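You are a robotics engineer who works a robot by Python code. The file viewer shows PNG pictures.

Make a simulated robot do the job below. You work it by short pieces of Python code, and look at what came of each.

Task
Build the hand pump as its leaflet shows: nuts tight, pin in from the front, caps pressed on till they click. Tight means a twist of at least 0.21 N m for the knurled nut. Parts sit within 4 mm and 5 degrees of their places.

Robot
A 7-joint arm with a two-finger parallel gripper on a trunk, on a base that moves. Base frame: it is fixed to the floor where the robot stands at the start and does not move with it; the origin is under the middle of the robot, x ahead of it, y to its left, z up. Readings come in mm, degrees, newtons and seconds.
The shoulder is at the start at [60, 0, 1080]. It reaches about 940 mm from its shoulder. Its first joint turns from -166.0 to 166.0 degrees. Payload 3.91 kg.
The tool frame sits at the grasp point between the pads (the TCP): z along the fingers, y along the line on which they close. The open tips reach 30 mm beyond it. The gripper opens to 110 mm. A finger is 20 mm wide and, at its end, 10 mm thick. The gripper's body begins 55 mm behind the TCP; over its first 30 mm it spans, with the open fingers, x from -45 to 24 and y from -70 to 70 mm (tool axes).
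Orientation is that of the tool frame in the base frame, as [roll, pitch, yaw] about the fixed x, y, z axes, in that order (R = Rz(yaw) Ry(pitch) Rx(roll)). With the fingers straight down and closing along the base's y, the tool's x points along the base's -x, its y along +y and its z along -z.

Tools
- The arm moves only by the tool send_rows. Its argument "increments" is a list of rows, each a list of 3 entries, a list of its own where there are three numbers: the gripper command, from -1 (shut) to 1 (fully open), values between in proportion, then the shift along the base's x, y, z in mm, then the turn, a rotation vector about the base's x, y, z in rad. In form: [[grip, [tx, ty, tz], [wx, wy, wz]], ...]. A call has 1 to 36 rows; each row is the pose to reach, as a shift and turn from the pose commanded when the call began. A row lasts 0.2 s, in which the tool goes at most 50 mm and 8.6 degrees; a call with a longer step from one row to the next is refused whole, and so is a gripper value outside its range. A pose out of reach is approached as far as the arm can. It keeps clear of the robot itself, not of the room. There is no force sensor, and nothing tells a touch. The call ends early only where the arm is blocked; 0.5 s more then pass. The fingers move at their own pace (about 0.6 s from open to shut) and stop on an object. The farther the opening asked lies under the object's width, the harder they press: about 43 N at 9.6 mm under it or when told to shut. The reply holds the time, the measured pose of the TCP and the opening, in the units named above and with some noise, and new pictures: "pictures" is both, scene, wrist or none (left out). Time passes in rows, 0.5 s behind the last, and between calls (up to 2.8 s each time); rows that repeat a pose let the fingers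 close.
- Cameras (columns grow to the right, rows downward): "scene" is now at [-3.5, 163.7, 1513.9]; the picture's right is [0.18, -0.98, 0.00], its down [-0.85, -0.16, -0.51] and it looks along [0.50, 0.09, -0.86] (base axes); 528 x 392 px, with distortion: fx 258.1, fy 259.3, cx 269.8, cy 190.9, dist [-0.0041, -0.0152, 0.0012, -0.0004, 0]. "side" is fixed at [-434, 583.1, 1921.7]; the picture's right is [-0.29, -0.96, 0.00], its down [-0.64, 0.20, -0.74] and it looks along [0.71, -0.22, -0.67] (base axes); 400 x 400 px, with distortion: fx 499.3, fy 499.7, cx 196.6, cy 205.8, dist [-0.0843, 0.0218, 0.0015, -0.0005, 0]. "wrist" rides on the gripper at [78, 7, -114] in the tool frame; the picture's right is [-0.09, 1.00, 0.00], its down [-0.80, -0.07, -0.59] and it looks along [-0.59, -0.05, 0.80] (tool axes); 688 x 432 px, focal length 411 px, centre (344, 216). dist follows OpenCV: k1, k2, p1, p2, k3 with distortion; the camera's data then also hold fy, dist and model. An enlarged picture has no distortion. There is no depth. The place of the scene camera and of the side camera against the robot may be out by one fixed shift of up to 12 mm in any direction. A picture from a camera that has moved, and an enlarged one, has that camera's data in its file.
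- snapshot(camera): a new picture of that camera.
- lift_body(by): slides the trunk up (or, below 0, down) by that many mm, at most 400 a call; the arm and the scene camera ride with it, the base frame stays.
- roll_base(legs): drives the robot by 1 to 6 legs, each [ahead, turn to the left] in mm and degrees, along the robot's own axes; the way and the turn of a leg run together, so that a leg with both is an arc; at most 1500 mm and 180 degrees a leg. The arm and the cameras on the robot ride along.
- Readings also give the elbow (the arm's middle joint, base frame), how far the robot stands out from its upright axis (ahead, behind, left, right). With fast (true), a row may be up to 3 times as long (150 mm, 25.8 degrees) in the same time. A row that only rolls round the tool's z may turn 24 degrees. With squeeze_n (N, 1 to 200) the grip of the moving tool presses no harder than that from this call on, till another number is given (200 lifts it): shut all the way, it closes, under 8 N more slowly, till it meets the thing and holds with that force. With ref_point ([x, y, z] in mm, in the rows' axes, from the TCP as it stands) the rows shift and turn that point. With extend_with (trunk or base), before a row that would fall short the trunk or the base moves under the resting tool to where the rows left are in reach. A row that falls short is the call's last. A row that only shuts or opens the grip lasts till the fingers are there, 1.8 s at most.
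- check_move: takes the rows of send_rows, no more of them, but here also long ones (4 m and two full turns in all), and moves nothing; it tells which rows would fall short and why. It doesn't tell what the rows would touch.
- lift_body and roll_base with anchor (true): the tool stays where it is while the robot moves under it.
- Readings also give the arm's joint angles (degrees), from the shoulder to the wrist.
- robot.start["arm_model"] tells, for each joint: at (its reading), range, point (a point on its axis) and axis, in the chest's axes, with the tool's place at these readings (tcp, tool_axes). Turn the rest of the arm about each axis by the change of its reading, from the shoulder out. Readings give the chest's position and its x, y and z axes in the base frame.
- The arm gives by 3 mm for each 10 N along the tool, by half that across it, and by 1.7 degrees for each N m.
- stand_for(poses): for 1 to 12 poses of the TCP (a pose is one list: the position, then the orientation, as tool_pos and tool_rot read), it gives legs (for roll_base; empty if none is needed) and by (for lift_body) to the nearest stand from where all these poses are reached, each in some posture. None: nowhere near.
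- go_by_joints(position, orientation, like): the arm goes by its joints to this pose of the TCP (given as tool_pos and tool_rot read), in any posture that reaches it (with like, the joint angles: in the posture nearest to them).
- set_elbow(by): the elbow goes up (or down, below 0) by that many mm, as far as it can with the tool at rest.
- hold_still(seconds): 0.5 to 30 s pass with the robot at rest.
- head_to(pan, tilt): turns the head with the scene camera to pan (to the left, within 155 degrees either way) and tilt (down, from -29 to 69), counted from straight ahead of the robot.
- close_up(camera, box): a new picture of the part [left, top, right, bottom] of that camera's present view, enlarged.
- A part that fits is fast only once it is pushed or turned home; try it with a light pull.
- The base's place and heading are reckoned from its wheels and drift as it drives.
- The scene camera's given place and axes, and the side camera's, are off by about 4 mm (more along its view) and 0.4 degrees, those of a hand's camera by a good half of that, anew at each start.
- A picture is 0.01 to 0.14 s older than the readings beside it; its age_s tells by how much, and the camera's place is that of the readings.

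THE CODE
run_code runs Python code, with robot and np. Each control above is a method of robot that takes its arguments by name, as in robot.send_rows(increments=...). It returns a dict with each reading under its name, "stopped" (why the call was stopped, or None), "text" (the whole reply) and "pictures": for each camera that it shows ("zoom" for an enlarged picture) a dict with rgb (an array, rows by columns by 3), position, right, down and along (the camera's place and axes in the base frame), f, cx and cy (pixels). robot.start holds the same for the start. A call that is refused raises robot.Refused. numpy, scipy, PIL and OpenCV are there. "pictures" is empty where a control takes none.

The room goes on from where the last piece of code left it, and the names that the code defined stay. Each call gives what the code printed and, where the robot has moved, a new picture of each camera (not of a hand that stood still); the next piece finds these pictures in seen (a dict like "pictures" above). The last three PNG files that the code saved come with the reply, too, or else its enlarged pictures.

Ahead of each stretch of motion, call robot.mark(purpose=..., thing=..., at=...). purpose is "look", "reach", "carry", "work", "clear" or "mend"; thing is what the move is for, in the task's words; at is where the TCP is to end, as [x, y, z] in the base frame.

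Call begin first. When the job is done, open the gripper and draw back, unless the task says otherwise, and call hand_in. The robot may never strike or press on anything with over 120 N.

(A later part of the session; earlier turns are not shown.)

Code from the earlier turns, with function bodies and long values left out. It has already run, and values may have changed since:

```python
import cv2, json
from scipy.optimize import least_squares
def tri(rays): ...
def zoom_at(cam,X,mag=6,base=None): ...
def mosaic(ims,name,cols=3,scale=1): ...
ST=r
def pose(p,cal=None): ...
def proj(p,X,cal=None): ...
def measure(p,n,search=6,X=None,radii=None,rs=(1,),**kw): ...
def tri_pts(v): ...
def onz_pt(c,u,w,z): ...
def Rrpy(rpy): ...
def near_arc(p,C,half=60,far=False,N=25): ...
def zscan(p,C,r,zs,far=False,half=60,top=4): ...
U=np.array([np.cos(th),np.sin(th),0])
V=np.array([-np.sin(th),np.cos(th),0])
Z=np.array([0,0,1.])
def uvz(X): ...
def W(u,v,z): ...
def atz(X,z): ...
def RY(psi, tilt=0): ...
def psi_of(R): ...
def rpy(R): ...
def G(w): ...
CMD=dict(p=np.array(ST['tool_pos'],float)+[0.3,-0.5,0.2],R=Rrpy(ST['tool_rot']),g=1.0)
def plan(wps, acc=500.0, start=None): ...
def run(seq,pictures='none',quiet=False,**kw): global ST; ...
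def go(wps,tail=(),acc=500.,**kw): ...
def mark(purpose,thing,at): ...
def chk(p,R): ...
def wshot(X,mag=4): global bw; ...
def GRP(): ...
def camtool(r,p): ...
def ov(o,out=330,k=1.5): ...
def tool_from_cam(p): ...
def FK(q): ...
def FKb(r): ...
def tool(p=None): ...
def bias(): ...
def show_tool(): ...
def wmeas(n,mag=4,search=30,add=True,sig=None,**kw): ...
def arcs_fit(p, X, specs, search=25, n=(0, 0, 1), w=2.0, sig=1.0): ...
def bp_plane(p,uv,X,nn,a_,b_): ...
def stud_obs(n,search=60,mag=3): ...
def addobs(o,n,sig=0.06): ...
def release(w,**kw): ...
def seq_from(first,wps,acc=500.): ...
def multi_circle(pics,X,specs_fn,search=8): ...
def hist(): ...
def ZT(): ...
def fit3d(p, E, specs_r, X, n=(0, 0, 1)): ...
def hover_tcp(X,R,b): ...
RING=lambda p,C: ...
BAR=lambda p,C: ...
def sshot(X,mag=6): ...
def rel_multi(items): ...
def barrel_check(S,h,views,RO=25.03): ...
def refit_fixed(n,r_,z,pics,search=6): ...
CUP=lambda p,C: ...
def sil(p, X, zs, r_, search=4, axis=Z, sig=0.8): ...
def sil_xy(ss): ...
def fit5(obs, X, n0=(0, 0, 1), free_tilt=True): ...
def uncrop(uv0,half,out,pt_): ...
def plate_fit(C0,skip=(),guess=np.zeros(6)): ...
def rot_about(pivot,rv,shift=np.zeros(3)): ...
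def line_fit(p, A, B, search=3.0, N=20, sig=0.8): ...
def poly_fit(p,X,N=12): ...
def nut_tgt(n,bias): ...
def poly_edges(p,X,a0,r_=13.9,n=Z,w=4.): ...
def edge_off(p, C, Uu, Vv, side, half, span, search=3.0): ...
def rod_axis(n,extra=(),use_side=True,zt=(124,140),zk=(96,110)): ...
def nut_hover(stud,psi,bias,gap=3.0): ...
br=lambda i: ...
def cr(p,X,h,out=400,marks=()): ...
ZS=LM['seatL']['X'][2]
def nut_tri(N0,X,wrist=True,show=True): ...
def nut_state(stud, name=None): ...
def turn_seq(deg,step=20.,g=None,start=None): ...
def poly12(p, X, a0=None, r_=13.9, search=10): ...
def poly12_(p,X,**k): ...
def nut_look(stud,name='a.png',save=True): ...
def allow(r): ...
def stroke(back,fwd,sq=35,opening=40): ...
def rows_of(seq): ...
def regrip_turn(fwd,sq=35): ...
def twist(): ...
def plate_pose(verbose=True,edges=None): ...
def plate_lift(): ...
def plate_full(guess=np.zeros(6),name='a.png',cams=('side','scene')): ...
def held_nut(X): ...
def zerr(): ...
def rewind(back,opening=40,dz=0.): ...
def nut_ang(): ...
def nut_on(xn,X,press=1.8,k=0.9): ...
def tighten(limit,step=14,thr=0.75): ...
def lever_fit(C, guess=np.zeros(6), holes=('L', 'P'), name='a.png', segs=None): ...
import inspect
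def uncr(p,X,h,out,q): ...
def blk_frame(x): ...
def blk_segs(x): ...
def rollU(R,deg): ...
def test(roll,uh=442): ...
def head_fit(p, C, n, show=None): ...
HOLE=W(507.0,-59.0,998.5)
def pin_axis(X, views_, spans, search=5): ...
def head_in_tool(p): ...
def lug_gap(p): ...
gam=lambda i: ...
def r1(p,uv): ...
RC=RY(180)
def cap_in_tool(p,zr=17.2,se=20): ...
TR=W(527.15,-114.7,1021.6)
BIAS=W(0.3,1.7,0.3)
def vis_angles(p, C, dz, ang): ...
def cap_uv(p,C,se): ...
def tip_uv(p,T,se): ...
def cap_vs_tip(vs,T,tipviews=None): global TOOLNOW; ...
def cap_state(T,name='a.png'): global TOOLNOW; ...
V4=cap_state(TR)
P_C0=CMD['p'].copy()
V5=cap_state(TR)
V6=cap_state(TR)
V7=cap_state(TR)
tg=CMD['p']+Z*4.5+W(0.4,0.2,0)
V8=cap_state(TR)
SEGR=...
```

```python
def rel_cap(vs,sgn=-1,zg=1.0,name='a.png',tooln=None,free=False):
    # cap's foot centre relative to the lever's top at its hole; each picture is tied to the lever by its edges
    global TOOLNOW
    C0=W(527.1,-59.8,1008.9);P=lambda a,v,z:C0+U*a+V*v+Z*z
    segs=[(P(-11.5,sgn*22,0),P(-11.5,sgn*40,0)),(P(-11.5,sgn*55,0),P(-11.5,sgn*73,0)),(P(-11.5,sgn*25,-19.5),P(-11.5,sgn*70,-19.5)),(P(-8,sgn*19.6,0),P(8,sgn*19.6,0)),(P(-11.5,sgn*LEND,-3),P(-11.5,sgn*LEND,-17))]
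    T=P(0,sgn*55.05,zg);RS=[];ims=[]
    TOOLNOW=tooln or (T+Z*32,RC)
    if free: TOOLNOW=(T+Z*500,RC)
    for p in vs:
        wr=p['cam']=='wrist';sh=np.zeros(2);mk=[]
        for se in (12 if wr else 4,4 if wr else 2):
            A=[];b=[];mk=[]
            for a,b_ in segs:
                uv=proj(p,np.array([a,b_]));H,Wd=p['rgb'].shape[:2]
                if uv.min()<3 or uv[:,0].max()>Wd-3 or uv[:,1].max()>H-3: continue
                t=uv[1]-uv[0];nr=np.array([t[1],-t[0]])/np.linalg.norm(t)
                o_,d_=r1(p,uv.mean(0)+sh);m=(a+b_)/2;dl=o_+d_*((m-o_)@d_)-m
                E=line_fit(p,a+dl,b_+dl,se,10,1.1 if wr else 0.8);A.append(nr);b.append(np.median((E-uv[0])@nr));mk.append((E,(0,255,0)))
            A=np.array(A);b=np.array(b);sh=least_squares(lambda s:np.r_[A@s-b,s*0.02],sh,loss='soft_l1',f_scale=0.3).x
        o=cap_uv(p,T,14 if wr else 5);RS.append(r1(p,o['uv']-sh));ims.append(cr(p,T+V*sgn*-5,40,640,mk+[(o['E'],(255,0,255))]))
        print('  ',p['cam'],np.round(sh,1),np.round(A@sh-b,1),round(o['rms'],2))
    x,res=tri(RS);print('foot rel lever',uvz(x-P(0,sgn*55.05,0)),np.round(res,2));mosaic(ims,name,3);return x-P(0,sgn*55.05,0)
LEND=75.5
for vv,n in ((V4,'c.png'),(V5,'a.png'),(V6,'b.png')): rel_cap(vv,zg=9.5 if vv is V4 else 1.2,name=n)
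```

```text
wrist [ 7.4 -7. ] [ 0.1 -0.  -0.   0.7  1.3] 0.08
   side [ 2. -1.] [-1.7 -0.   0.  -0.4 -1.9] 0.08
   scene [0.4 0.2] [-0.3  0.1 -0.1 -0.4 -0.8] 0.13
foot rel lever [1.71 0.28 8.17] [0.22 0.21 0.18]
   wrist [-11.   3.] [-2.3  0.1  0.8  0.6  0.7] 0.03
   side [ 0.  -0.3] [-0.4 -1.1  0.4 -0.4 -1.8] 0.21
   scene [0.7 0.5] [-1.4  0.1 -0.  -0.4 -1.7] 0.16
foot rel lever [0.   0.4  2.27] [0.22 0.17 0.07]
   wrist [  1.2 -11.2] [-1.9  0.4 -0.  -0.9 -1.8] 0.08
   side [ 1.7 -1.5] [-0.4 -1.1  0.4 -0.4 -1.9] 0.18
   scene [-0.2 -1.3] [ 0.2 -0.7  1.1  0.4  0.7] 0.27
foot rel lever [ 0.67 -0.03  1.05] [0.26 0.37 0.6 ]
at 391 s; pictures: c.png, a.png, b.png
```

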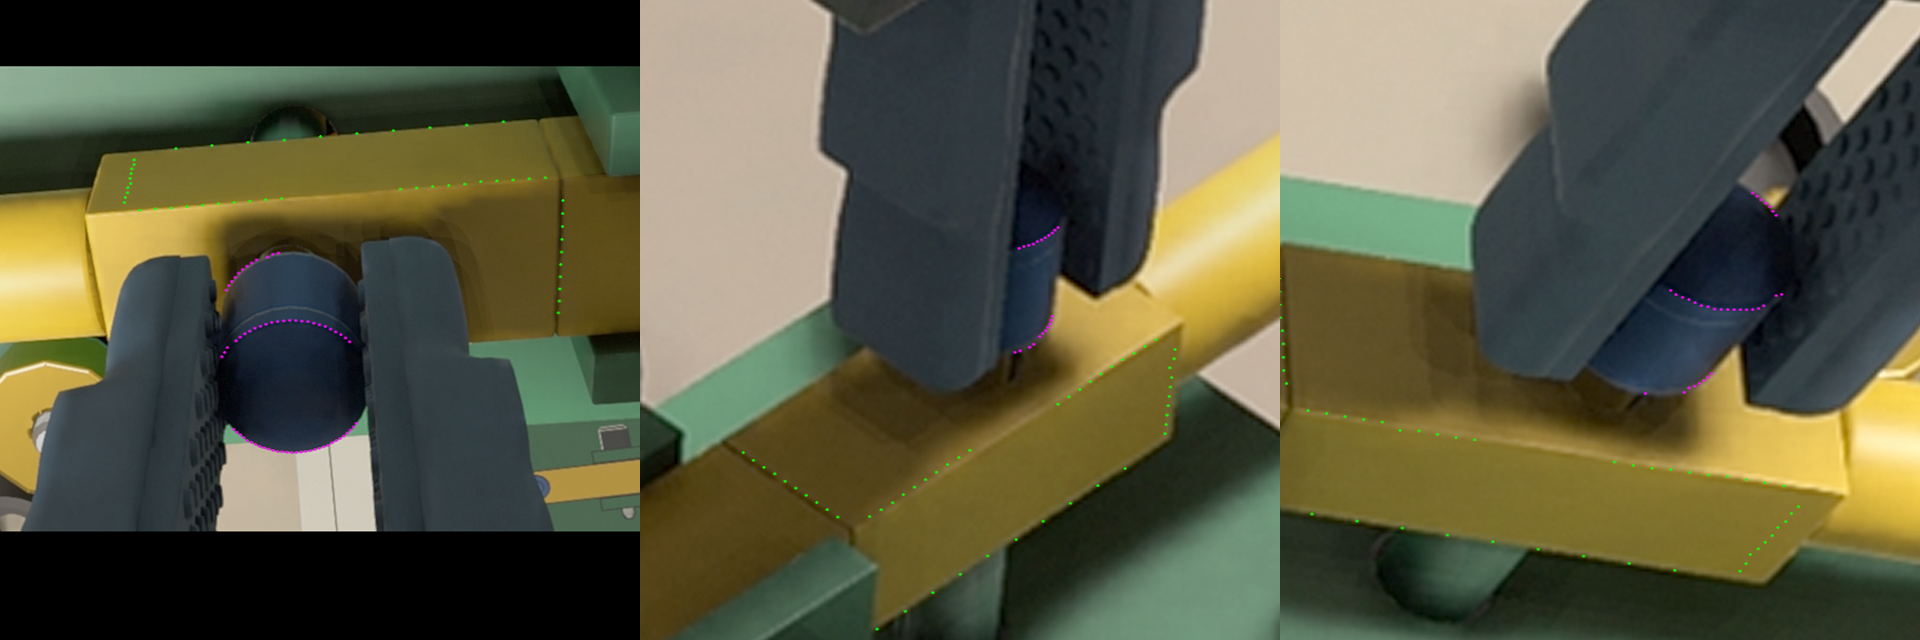

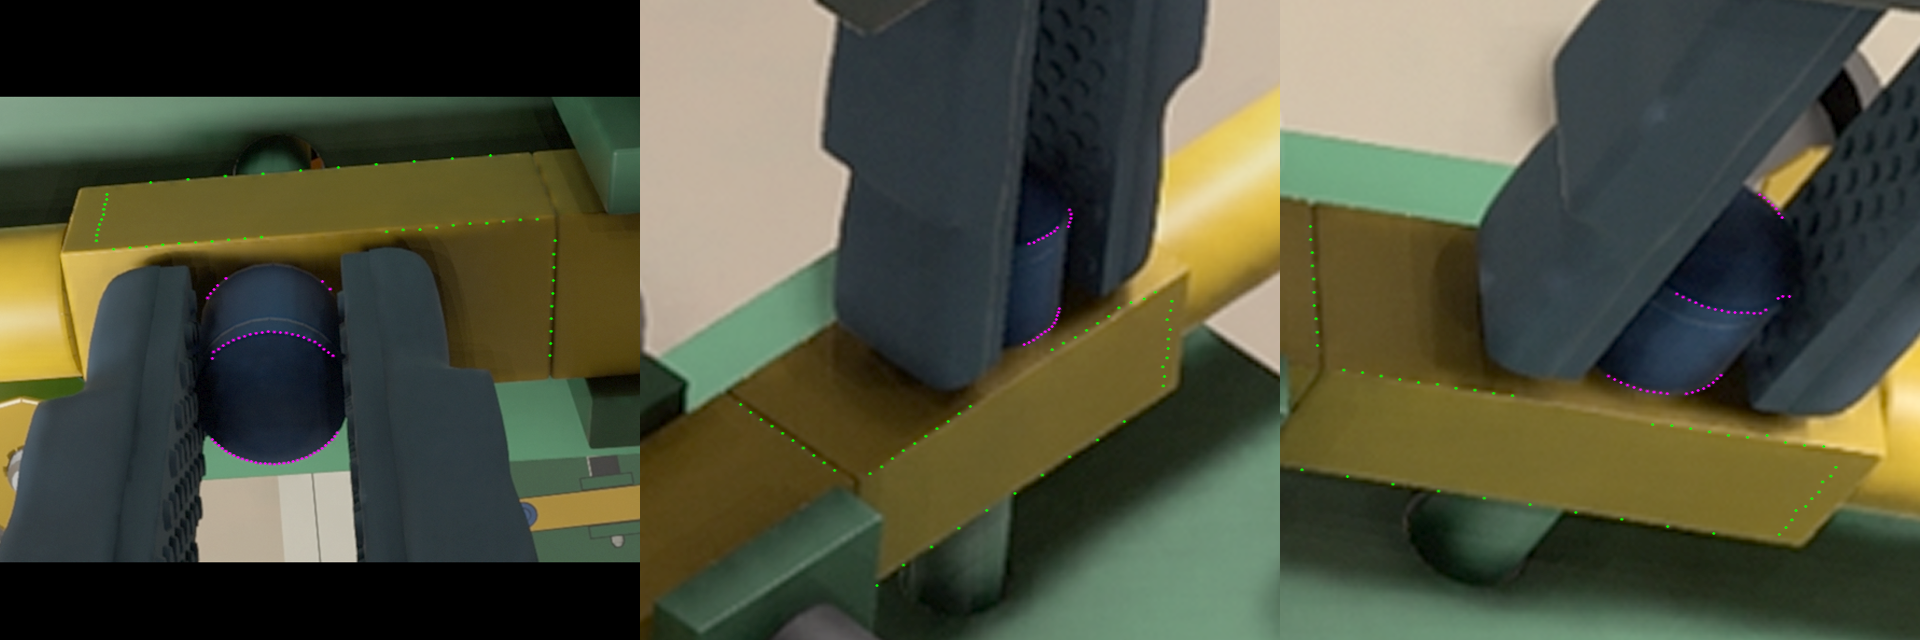

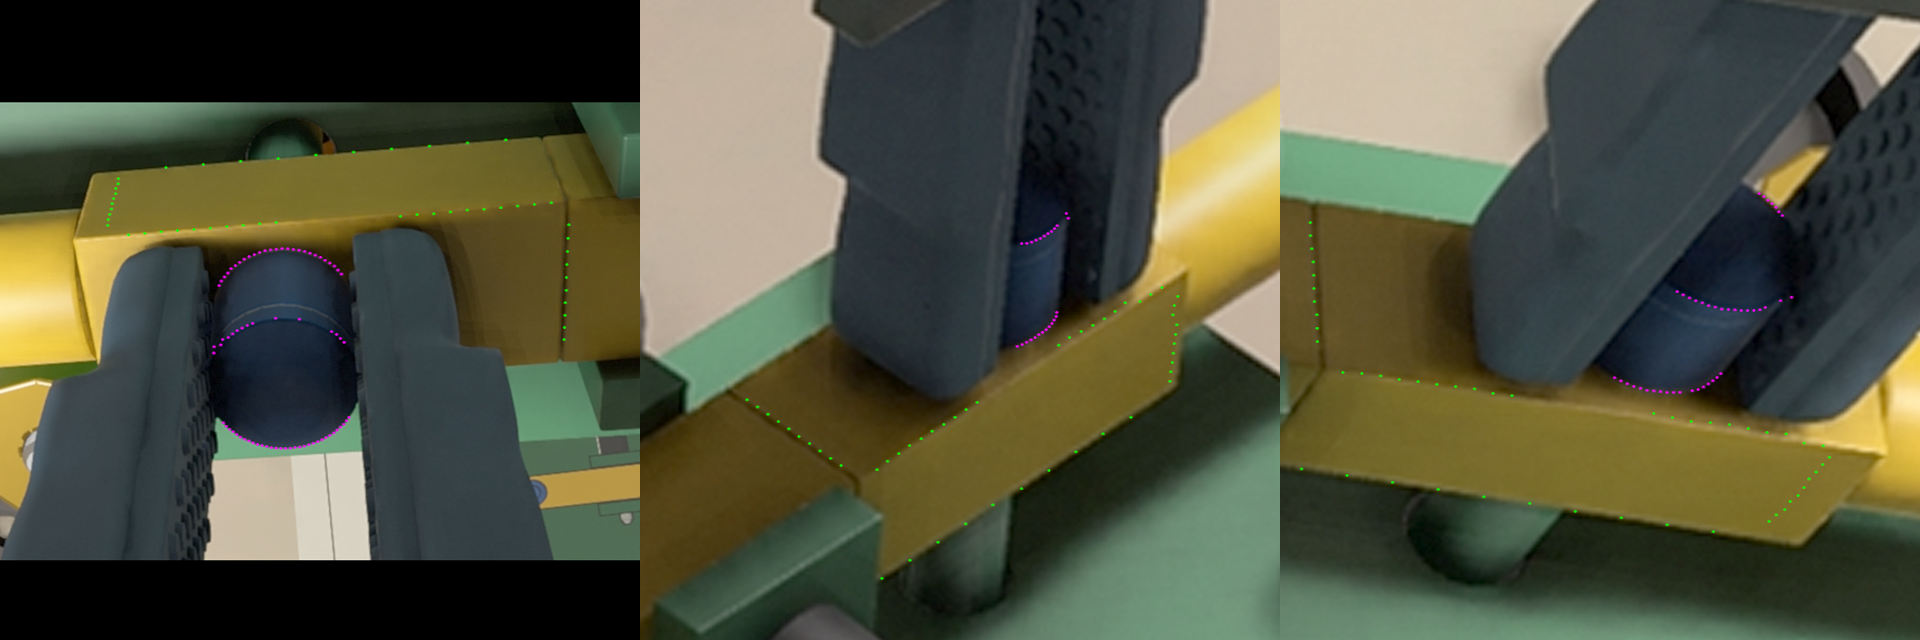

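```python
src=inspect.getsource(rel_cap).replace("(P(-8,sgn*19.6,0),P(8,sgn*19.6,0)),","").replace("(P(-11.5,sgn*LEND,-3),P(-11.5,sgn*LEND,-17))]","(P(-11.5,sgn*LEND,-3),P(-11.5,sgn*LEND,-17)),(P(-11.5,sgn*LEND,-1),P(-11.5,sgn*LEND,-8))]")
exec(src)
def boost(p):
    q={k:v for k,v in p.items() if not k.startswith('_') and k not in ('gx','gy','grad')};q['rgb']=(255*(p['rgb']/255.)**0.5).astype(np.uint8);return q
print(V5[0].keys())
LEND=79.5
for vv,n in ((V4,None),(V7,'c.png'),(V5,'a.png'),(V6,'b.png')): rel_cap([boost(p) for p in vv],zg=9.5 if vv is V4 else 1.2,name=n or 'd.png')
```

```text
dict_keys(['position', 'right', 'down', 'along', 'f', 'cx', 'cy', 'age_s', 'rgb', 'cam', 'tool_pos', 'tool_rot', 'grp', '_g1.6', '_g1.2', '_g1.1'])
   wrist [ 3.5 -6.7] [ 0.1 -0.1  0.  -0.2  0.2] 0.09
   side [-0.   0.1] [-1.2  0.1  0.2 -0.2  0.2] 0.08
   scene [0.1 0.2] [ 0.2  0.  -0.2 -0.3  0.3] 0.12
foot rel lever [ 0.38  0.96 10.08] [0.01 0.02 0.02]
   wrist [-2.3 -5.3] [-2.7  0.3  0.1 -0.2  0.2] 0.03
   side [ 2.1 -0.4] [-0.7  0.3  0.  -0.   0. ] 0.1
   scene [2.2 1.4] [-0.8  0.4  0.  -0.1  0.1] 0.36
foot rel lever [0.49 0.29 2.34] [0.26 0.12 0.28]
   wrist [-10.7   3. ] [-2.2  0.   0.8 -0.1  0. ] 0.04
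   side [ 0.1 -0.9] [-0.  -0.7  0.9 -0.2  0.2] 0.17
   scene [0.5 0.3] [-1.2  0.4  0.1 -0.2  0.2] 0.16
foot rel lever [-0.09  0.28  2.12] [0.38 0.33 0.09]
   wrist [  1.1 -11.1] [-1.7  0.5  0.  -0.1  0.1] 0.1
   side [-0.1 -0.8] [-0.  -0.7  0.8 -0.2  0.2] 0.17
   scene [ 0.8 -0.1] [-0.8  0.5  0.  -0.2  0.2] 0.12
foot rel lever [0.01 0.28 1.94] [0.1  0.09 0.06]
at 391 s; pictures: c.png, a.png, b.png
```

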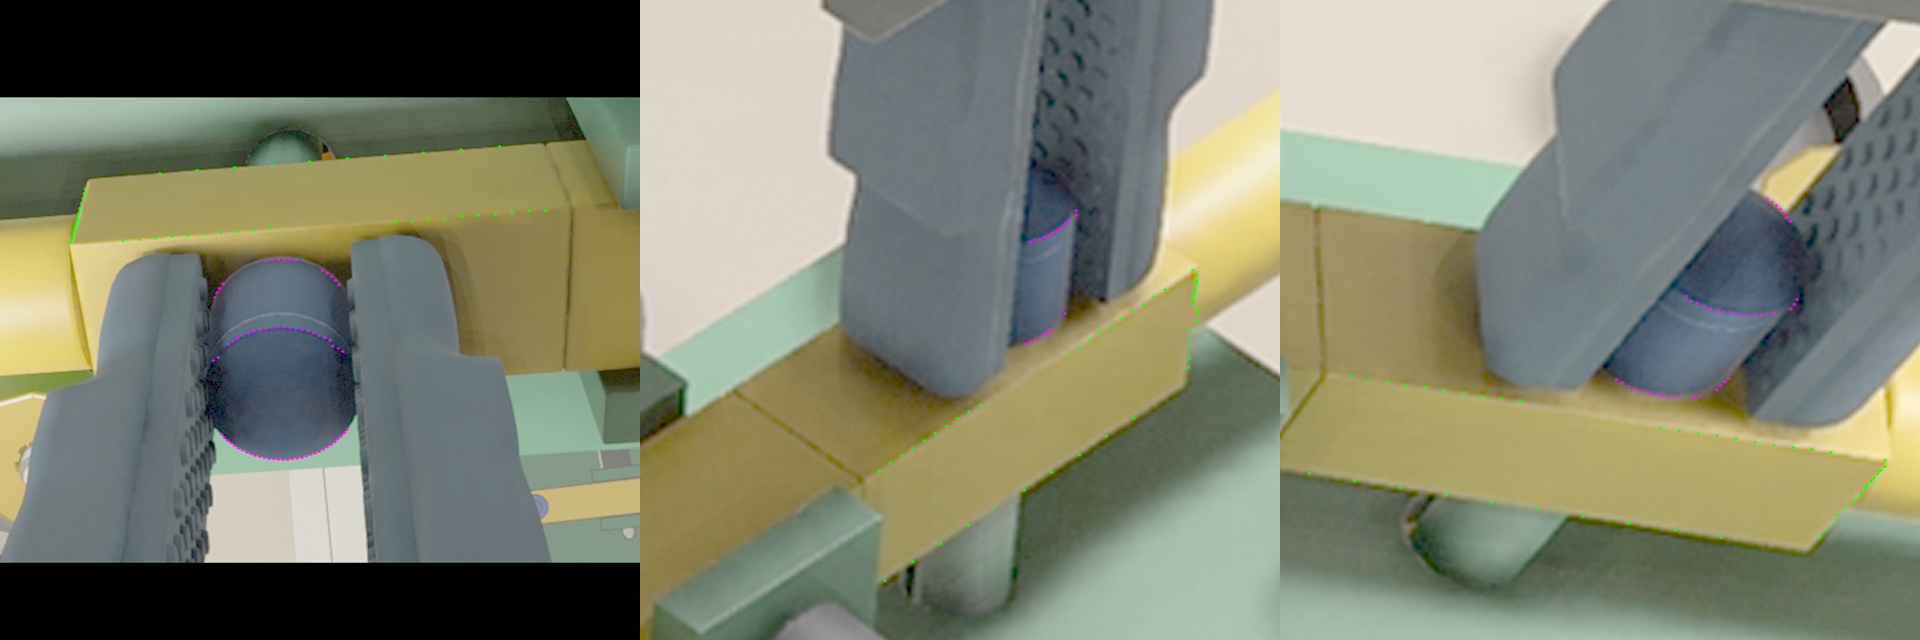

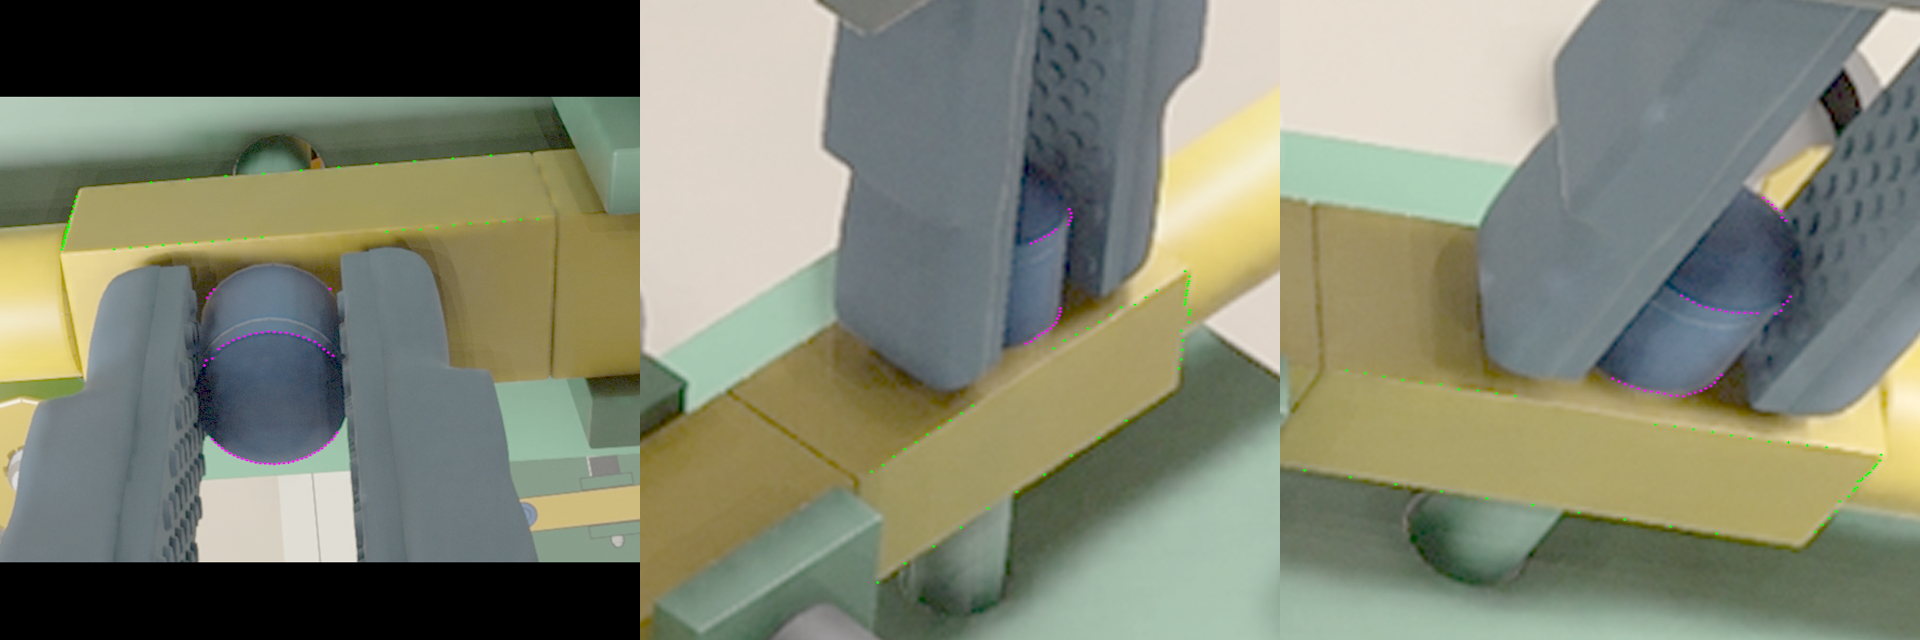

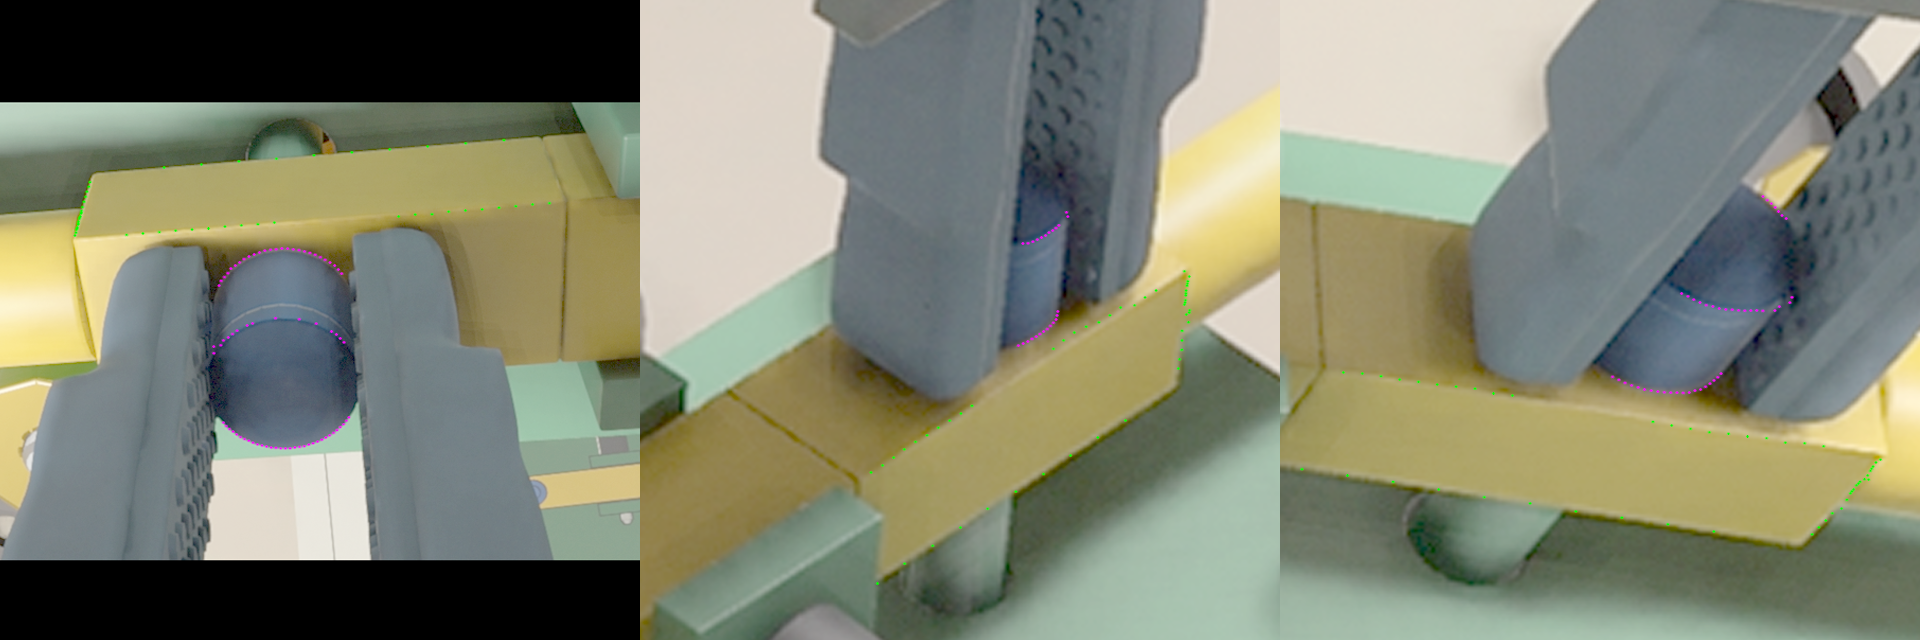

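```python
def rect(p,X,h=14,out=140):
    # view of the neighbourhood of X on a plane square to the line of sight, in mm
    o_,_=pose(p);d=X-o_;d/=np.linalg.norm(d);a=np.cross(d,Z);a/=np.linalg.norm(a);b=np.cross(d,a)
    g=np.linspace(-h,h,out);A,B=np.meshgrid(g,g);uv=proj(p,X+A.reshape(-1,1)*a+B.reshape(-1,1)*b).reshape(out,out,2).astype(np.float32)
    return cv2.remap(p['rgb'],uv[...,0],uv[...,1],cv2.INTER_CUBIC),a,b,2*h/(out-1)
def disp(p0,p1,X,h=10):
    i0,a,b,s=rect(p0,X,h);i1,_,_,_=rect(p1,X,h)
    f=lambda i:cv2.GaussianBlur(np.log(i.astype(np.float32)+8).mean(2),(0,0),2.0)
    def gm(i):
        g=f(i);return np.sqrt(cv2.Sobel(g,cv2.CV_32F,1,0)**2+cv2.Sobel(g,cv2.CV_32F,0,1)**2)
    M=np.eye(2,3,dtype=np.float32)
    try: cc,M=cv2.findTransformECC(gm(i0),gm(i1),M,cv2.MOTION_TRANSLATION,(3,200,1e-6),None,9)
    except Exception as e: cc=0
    return a,b,M[:,2]*s,cc
Xe=W(527.1-11.5,-59.8-79.5,1008.9-16);Xr=HOLE+W(0,-13,13.3)
for nm,vv in (('V4',V4),('V5',V5),('V7',V7),('V8',V8)):
    A=[];B=[]
    for k in (1,2):
        a,b,d,cc=disp(V6[k],vv[k],Xe,7);_,_,d0,c0=disp(V6[k],vv[k],Xr,4.5)
        if k==1: d0=d0*0
        A+=[a,b];B+=list(d-d0);print('  ',nm,k,np.round(d,2),np.round(d0,2),round(cc,2),round(c0,2))
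    x=np.linalg.lstsq(np.array(A),np.array(B),rcond=None);print(nm,'lever end moved',uvz(x[0]),x[1])
mosaic([rect(vv[k],Xe,14,300)[0] for k in (0,1,2) for vv in (V4,V5,V6,V7,V8)],'a.png',5)
```

```text
V4 1 [0.12 0.07] [-0.  0.] 0.99 0.98
   V4 2 [-0.05  0.12] [-0.1  -0.03] 0.98 0.93
V4 lever end moved [-0.3   0.18  0.18] [0.]
   V5 1 [0.12 0.06] [-0.  0.] 0.99 0.98
   V5 2 [0.13 0.09] [-0.01  0.02] 0.98 0.91
V5 lever end moved [-0.06 -0.13 -0.14] [0.]
   V7 1 [0.6  0.21] [ 0. -0.] 0.92 0.89
   V7 2 [0.88 0.13] [ 0.32 -0.07] 0.94 0.71
V7 lever end moved [-0.37 -0.45 -0.34] [0.]
   V8 1 [0.72 0.36] [ 0. -0.] 0.97 0.92
   V8 2 [0.58 0.51] [ 0.19 -0.07] 0.97 0.86
V8 lever end moved [-1.19  0.39  0.45] [0.]
at 391 s; pictures: a.png
```

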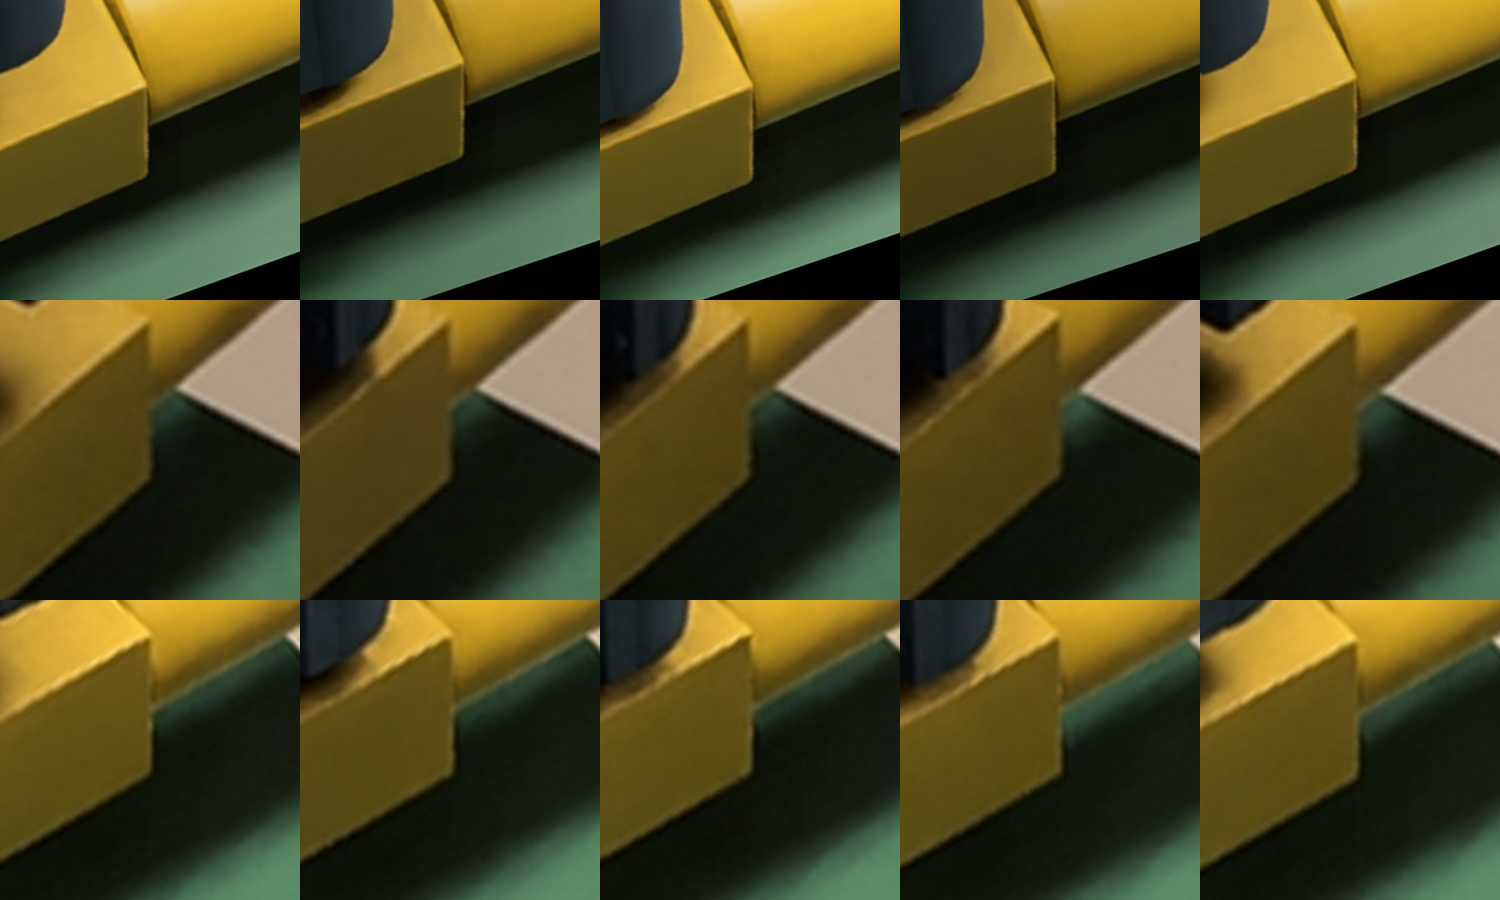

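```python
C0=W(527.1,-59.8,1008.9);P=lambda a,v,z:C0+U*a+V*v+Z*z
def eoff(p,a,b_,se,sh=None):
    uv=proj(p,np.array([a,b_]));t=uv[1]-uv[0];nr=np.array([t[1],-t[0]])/np.linalg.norm(t)
    E=line_fit(p,a,b_,se,16,1.1 if p['cam']=='wrist' else 0.8);d=(E-uv[0])@nr;m=(a+b_)/2
    J=np.array([(proj(p,m+e)[0]-proj(p,m)[0])@nr for e in (U,V,Z)]);return np.median(d),J,nr
LG=W(507.0,-58.9,1011.8)
def lever_disp(vs,sgn=-1):
    segsL=[(P(-11.5,sgn*50,-19.5),P(-11.5,sgn*76,-19.5)),(P(-11.5,sgn*79.5,-3),P(-11.5,sgn*79.5,-17)),(P(-11.5,sgn*68,0),P(-11.5,sgn*78,0))]
    out={}
    for p in vs:
        p=boost(p);wr=p['cam']=='wrist'
        out[p['cam']]=[eoff(p,a,b_,14 if wr else 4) for a,b_ in segsL]
        if p['cam']=='wrist': segsS=[(LG+V*-14+Z*0,LG+V*-9),(LG+V*-15.7+U*1,LG+V*-15.7+U*6.5)]
        else: segsS=[(LG+V*-13,LG+V*5),(LG+V*-15.7+U*1,LG+V*-15.7+U*6.5)]
        out[p['cam']+'S']=[eoff(p,a,b_,14 if wr else 3) for a,b_ in segsS]
    return out
LD={nm:lever_disp(vv) for nm,vv in (('V4',V4),('V5',V5),('V6',V6),('V7',V7),('V8',V8))}
for nm in LD:
    print(nm,{k:np.round([e[0] for e in v],2).tolist() for k,v in LD[nm].items()})
for k in ('side','scene','wrist'): print(k,[np.round(e[1],2).tolist() for e in LD['V6'][k]],[np.round(e[1],2).tolist() for e in LD['V6'][k+'S']])
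```

```text
V4 {'wrist': [-6.33, -1.4, -6.17], 'wristS': [7.26, 7.69], 'side': [-0.32, 0.19, -0.14], 'sideS': [-0.11, -1.0], 'scene': [-0.14, 0.59, 0.08], 'sceneS': [-0.28, -1.26]}
V5 {'wrist': [1.45, 9.56, 2.6], 'wristS': [-0.0, -5.76], 'side': [-0.22, 0.35, -0.04], 'sideS': [-0.1, -0.96], 'scene': [-0.21, 0.92, 0.04], 'sceneS': [-0.09, -1.2]}
V6 {'wrist': [-10.79, 2.02, -11.23], 'wristS': [0.0, 4.62], 'side': [-0.05, 0.08, 0.11], 'sideS': [-0.11, -1.0], 'scene': [0.07, 0.69, 0.34], 'sceneS': [-0.19, -1.16]}
V7 {'wrist': [-6.1, 3.87, -5.82], 'wristS': [0.96, 8.08], 'side': [-0.97, 2.19, -0.93], 'sideS': [-0.1, -1.05], 'scene': [-1.2, 2.99, -1.21], 'sceneS': [-0.06, -1.03]}
V8 {'wrist': [-4.49, 5.02, -4.49], 'wristS': [0.42, 1.72], 'side': [-1.43, 1.43, -1.34], 'sideS': [-0.11, -0.96], 'scene': [-1.66, 2.14, -1.55], 'sceneS': [-0.24, -1.11]}
side [[1.73, 0.0, 1.23], [-1.68, -1.31, 0.0], [1.72, 0.0, 1.25]] [[-1.78, 0.0, -1.28], [0.0, 1.65, -1.43]]
scene [[2.09, -0.0, 1.44], [-1.68, -2.22, -0.0], [2.13, -0.0, 1.52]] [[-2.14, 0.0, -1.5], [0.0, 2.65, -1.1]]
wrist [[6.69, -0.0, 2.85], [-3.16, -6.84, -0.0], [7.1, -0.0, 3.44]] [[-7.82, 0.0, -3.39], [0.0, 8.2, 1.88]]
at 391 s; pictures: none, as the robot has not moved
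```

```python
x8=rel_cap([boost(p) for p in V8],zg=8,name='d.png')
HELD=np.array([-1.0,-0.2,31.3])
p0=CMD['p'].copy();print(uvz(p0),uvz(P_C0))
mark('mend','blue cap',p0+Z*12)
go([dict(p=p0+Z*12,v=40)])
CW4=wshot(TR+Z*5,3);s4=zoom_at('side',TR,6);c4=sshot(TR);show_tool()
x9=rel_cap([boost(p) for p in (CW4,s4,c4)],zg=20,name='a.png')
```

```text
wrist [-3.9 -3.8] [-0.1  0.1 -0.  -0.2  0.2] 0.05
   side [1.3 0.5] [-1.3  0.2  0.1 -0.2  0.2] 0.26
   scene [1.1 1.7] [ 0.1  0.  -0.2 -0.2  0.2] 0.19
foot rel lever [1.18 1.19 8.14] [0.31 0.52 0.22]
[ 527.1 -112.7 1047.8] [ 526.7 -112.6 1051.1]
rows 2 t 391.3 uvz [ 526.84 -114.51 1059.4 ] err [-0.26 -1.81 -0.4 ] [ 0.   -0.   -0.03] w 16.9 j [-72.2, -15.9, -78.1, 132.1, -19.4, 53.0, 6.7] chest 1079.3
tool [ 527.04 -113.84 1059.99] cmd-tool [ 0.06  1.14 -0.19] rot err [0.18 0.12 0.04]
   wrist [-3.7 -9.6] [-1.1  1.1  0.  -0.2  0.2] 0.09
   side [2.7 1.1] [-0.2  0.3 -0.  -0.1  0.1] 0.09
   scene [1.5 3.3] [-0.4  0.2  0.  -0.2  0.2] 0.08
foot rel lever [ 2.16  1.12 19.87] [0.16 0.32 0.41]
at 391 s; pictures: scene, wrist, side, d.png, a.png
```

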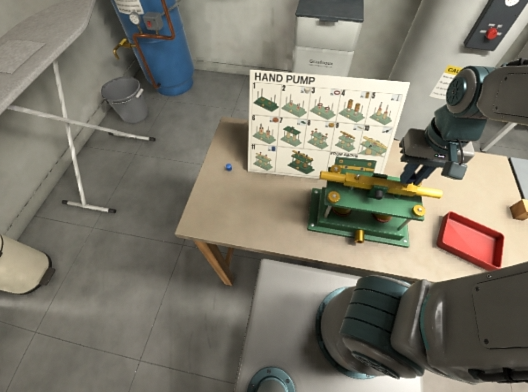

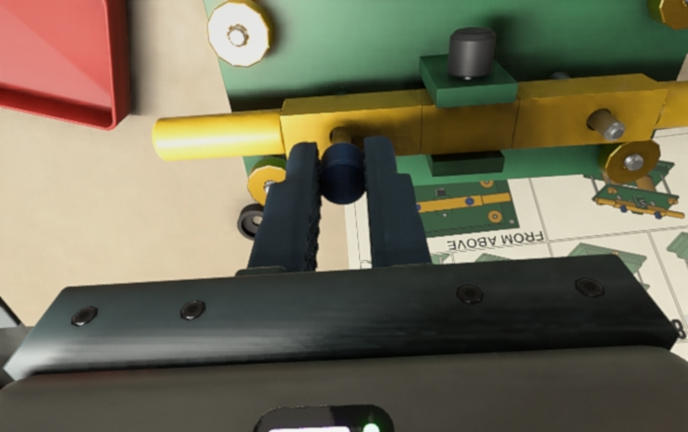

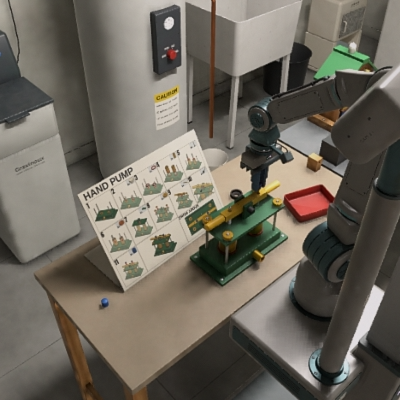

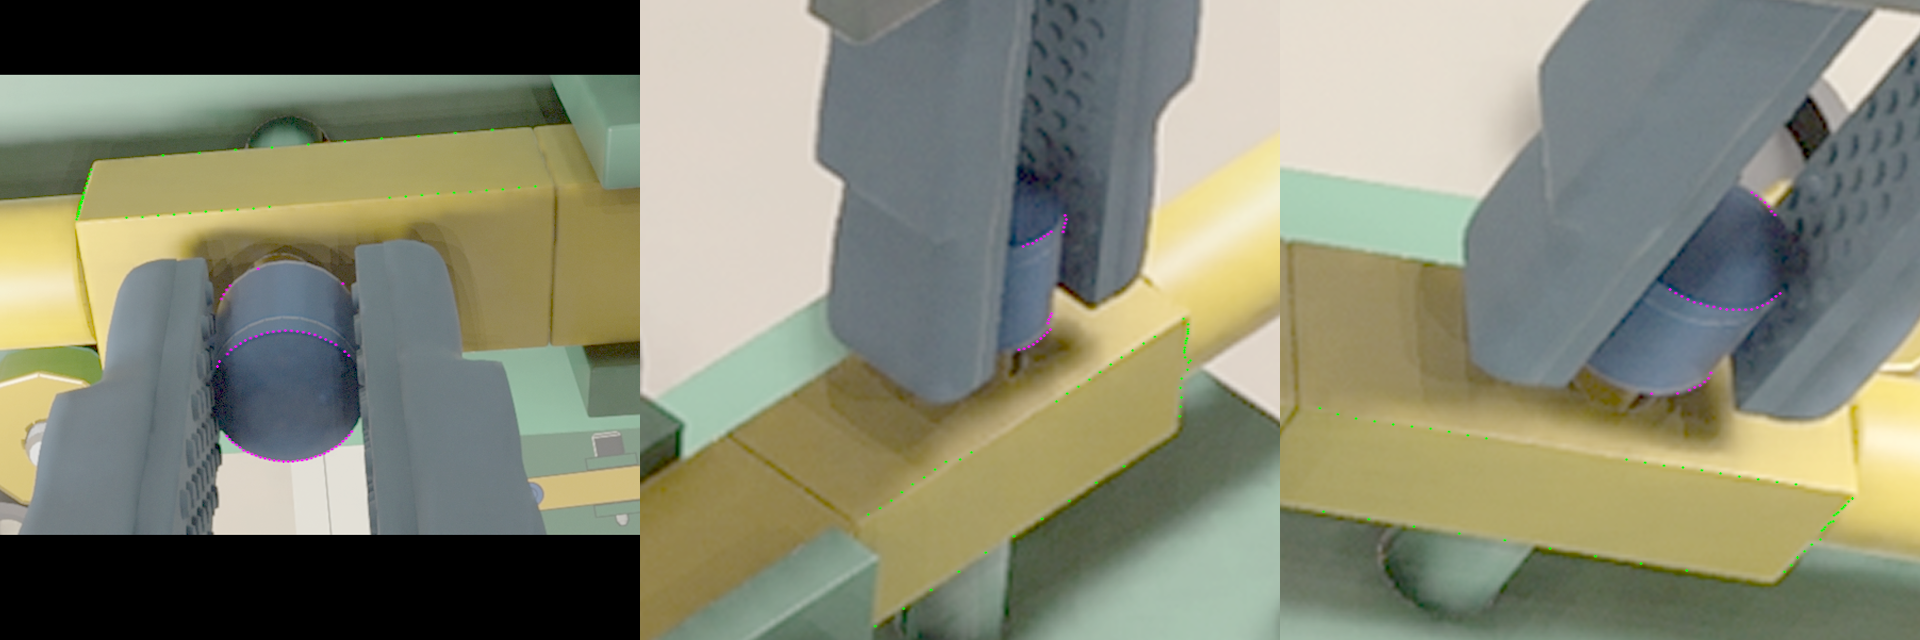

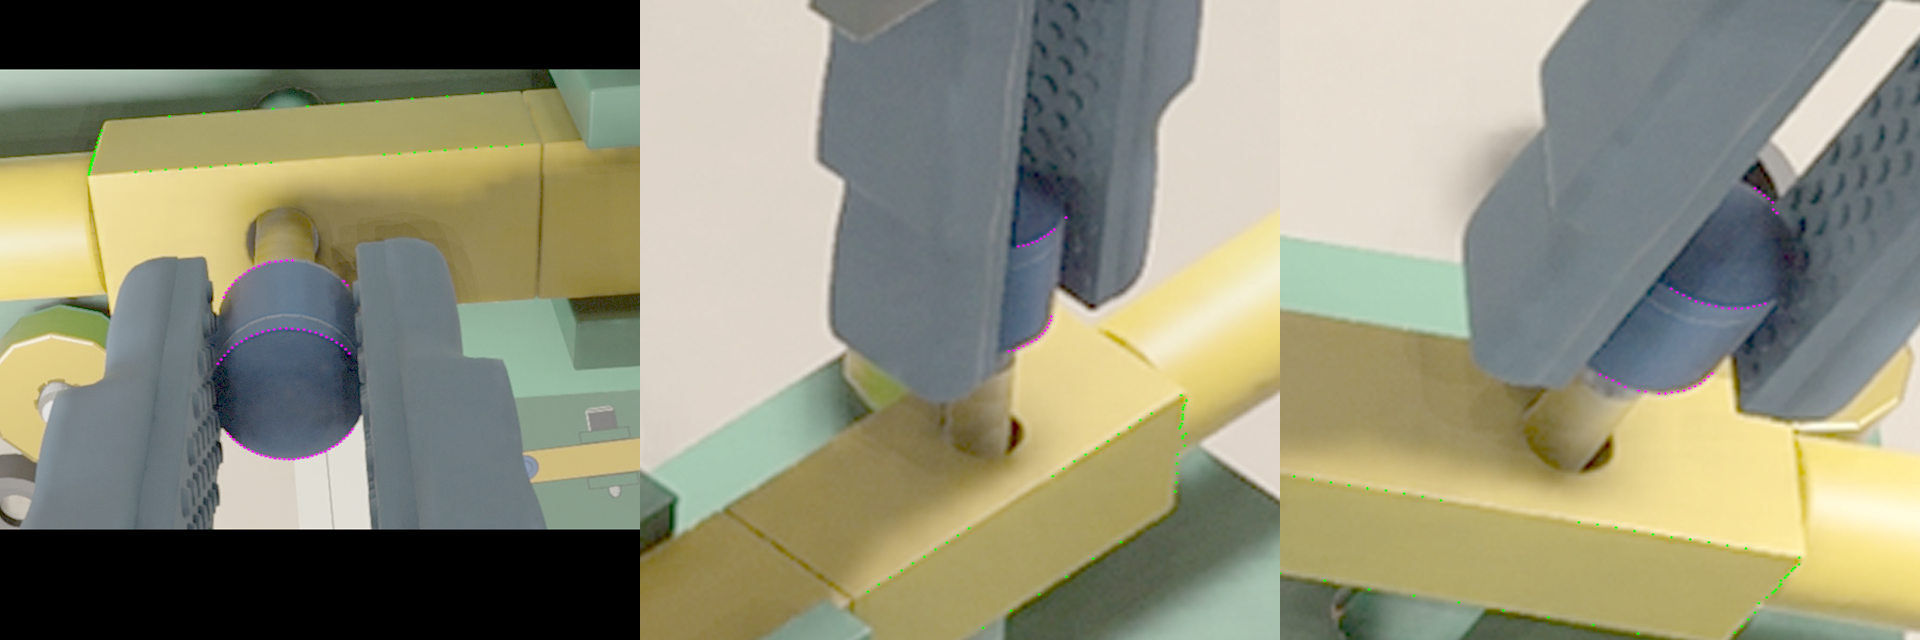

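```python
vs=[boost(p) for p in (CW4,s4,c4)]
TOOLNOW=(CMD['p']-BIAS,CMD['R']);C=TOOLNOW[0]+TOOLNOW[1]@HELD
oc=[cap_uv(p,C,14 if p['cam']=='wrist' else 5) for p in vs];xc,rc=tri([r1(o['p'],o['uv']) for o in oc]);print('cap',uvz(xc),np.round(rc,2))
T0=W(526.3,-114.5,1009)
ss=[sil(vs[0],T0,np.linspace(2,6,8),3.97,2.5),sil(vs[1],T0,np.linspace(1.5,6,8),3.97,2.5),sil(vs[2],T0,np.linspace(2,9,8),3.97,2.5)]
xy,e=sil_xy(ss);print('rod',uvz(xy),np.round(e,2),[round(s['r'],2) for s in ss])
mosaic([cr(p,T0+Z*10,22,600,[(s['E'],(0,255,0)),(o['E'],(255,0,255))]) for p,s,o in zip(vs,ss,oc)],'a.png',3)
```

```text
cap [ 527.47 -113.99 1029.56] [0.07 0.1  0.16]
rod [ 526.31 -114.39 1013.  ] [-0.06 -0.1   0.14] [np.float64(4.06), np.float64(3.96), np.float64(3.98)]
at 391 s; pictures: a.png
```

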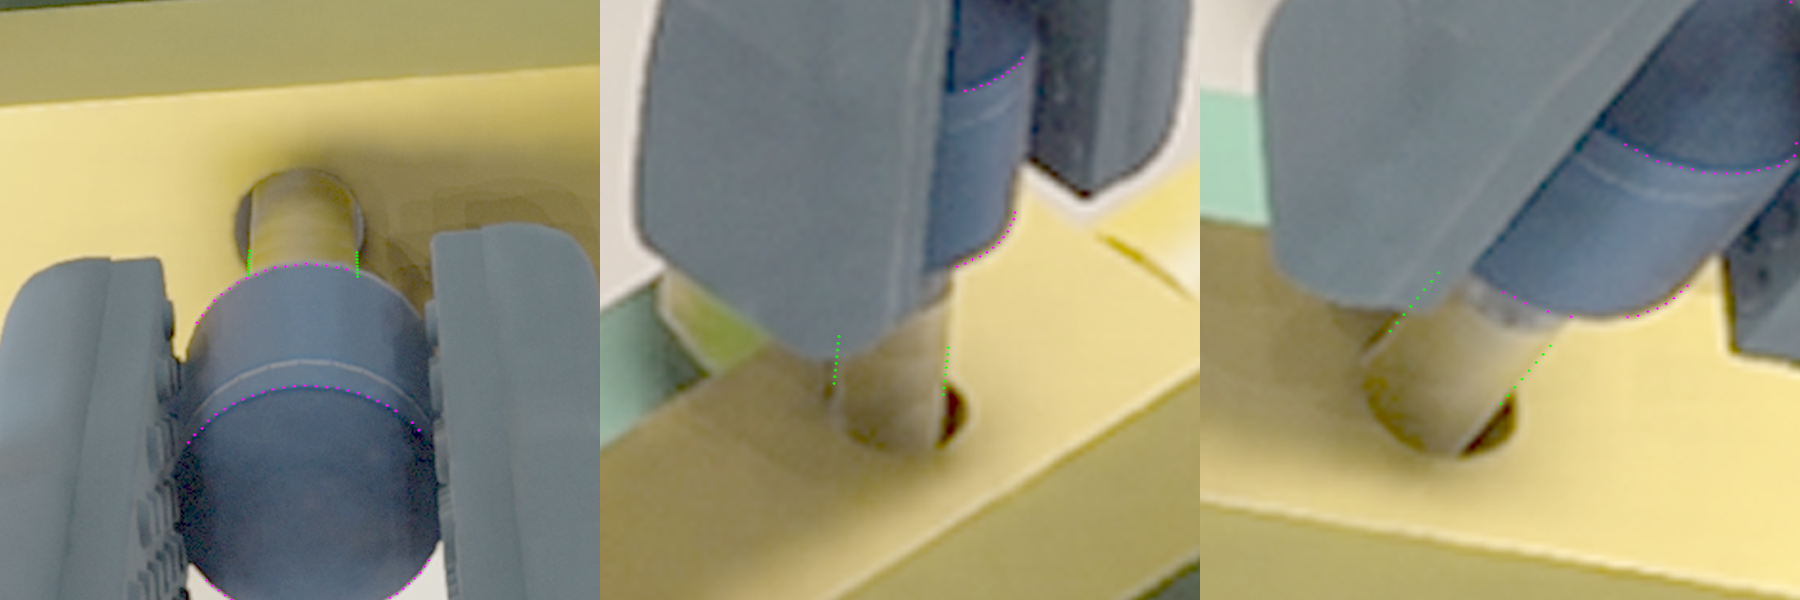

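```python
import io,contextlib
def gap_now(T,sgn=-1,zg=2.,name='d.png'):
    vs=(wshot(atz(T,1014),3),zoom_at('side',T,6),sshot(T))
    with contextlib.redirect_stdout(io.StringIO()): x=rel_cap([boost(p) for p in vs],sgn,zg,name)
    q,_,_=cap_in_tool(boost(vs[0]));return uvz(x),q,vs
P_C1=CMD['p']+W(-0.7,-0.45,0)      # foot 19.9 over the lever
mark('work','blue cap',P_C1-Z*22)
go([dict(p=P_C1-Z*3,v=30,r=1),dict(p=P_C1-Z*14.4,v=25)],quiet=True)
STEPS=[]
for d in (14.4,15.9,17.4,18.9,20.4,21.9):
    if d>14.4: run([(CMD['g'],P_C1-Z*d,CMD['R'])],quiet=True)
    x,q,vs=gap_now(TR,zg=max(2,19.9-d));STEPS.append((d,x,q,vs))
    print('free gap %.1f'%(19.9-d),'measured',x,'in tool %.2f'%q[0],'reading err',uvz(np.array(ST['tool_pos'])-CMD['p']))
```

```text
free gap 5.5 measured [0.41 1.03 6.89] in tool -2.15 reading err [ 0.34 -1.09 -1.2 ]
free gap 4.0 measured [1.13 0.38 3.97] in tool -2.15 reading err [ 0.96 -0.93 -0.6 ]
free gap 2.5 measured [-0.15  0.89  4.41] in tool -2.16 reading err [-1.18 -0.08 -0.4 ]
free gap 1.0 measured [0.73 0.51 2.62] in tool -2.16 reading err [-1.1  0.1  0.7]
free gap -0.5 measured [0.44 0.7  1.85] in tool -2.15 reading err [ 0.15 -1.77  1.3 ]
free gap -2.0 measured [-0.05  0.79  2.34] in tool -2.16 reading err [ 0.33 -1.85  2.7 ]
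at 395 s; pictures: scene, wrist, side, d.png
```

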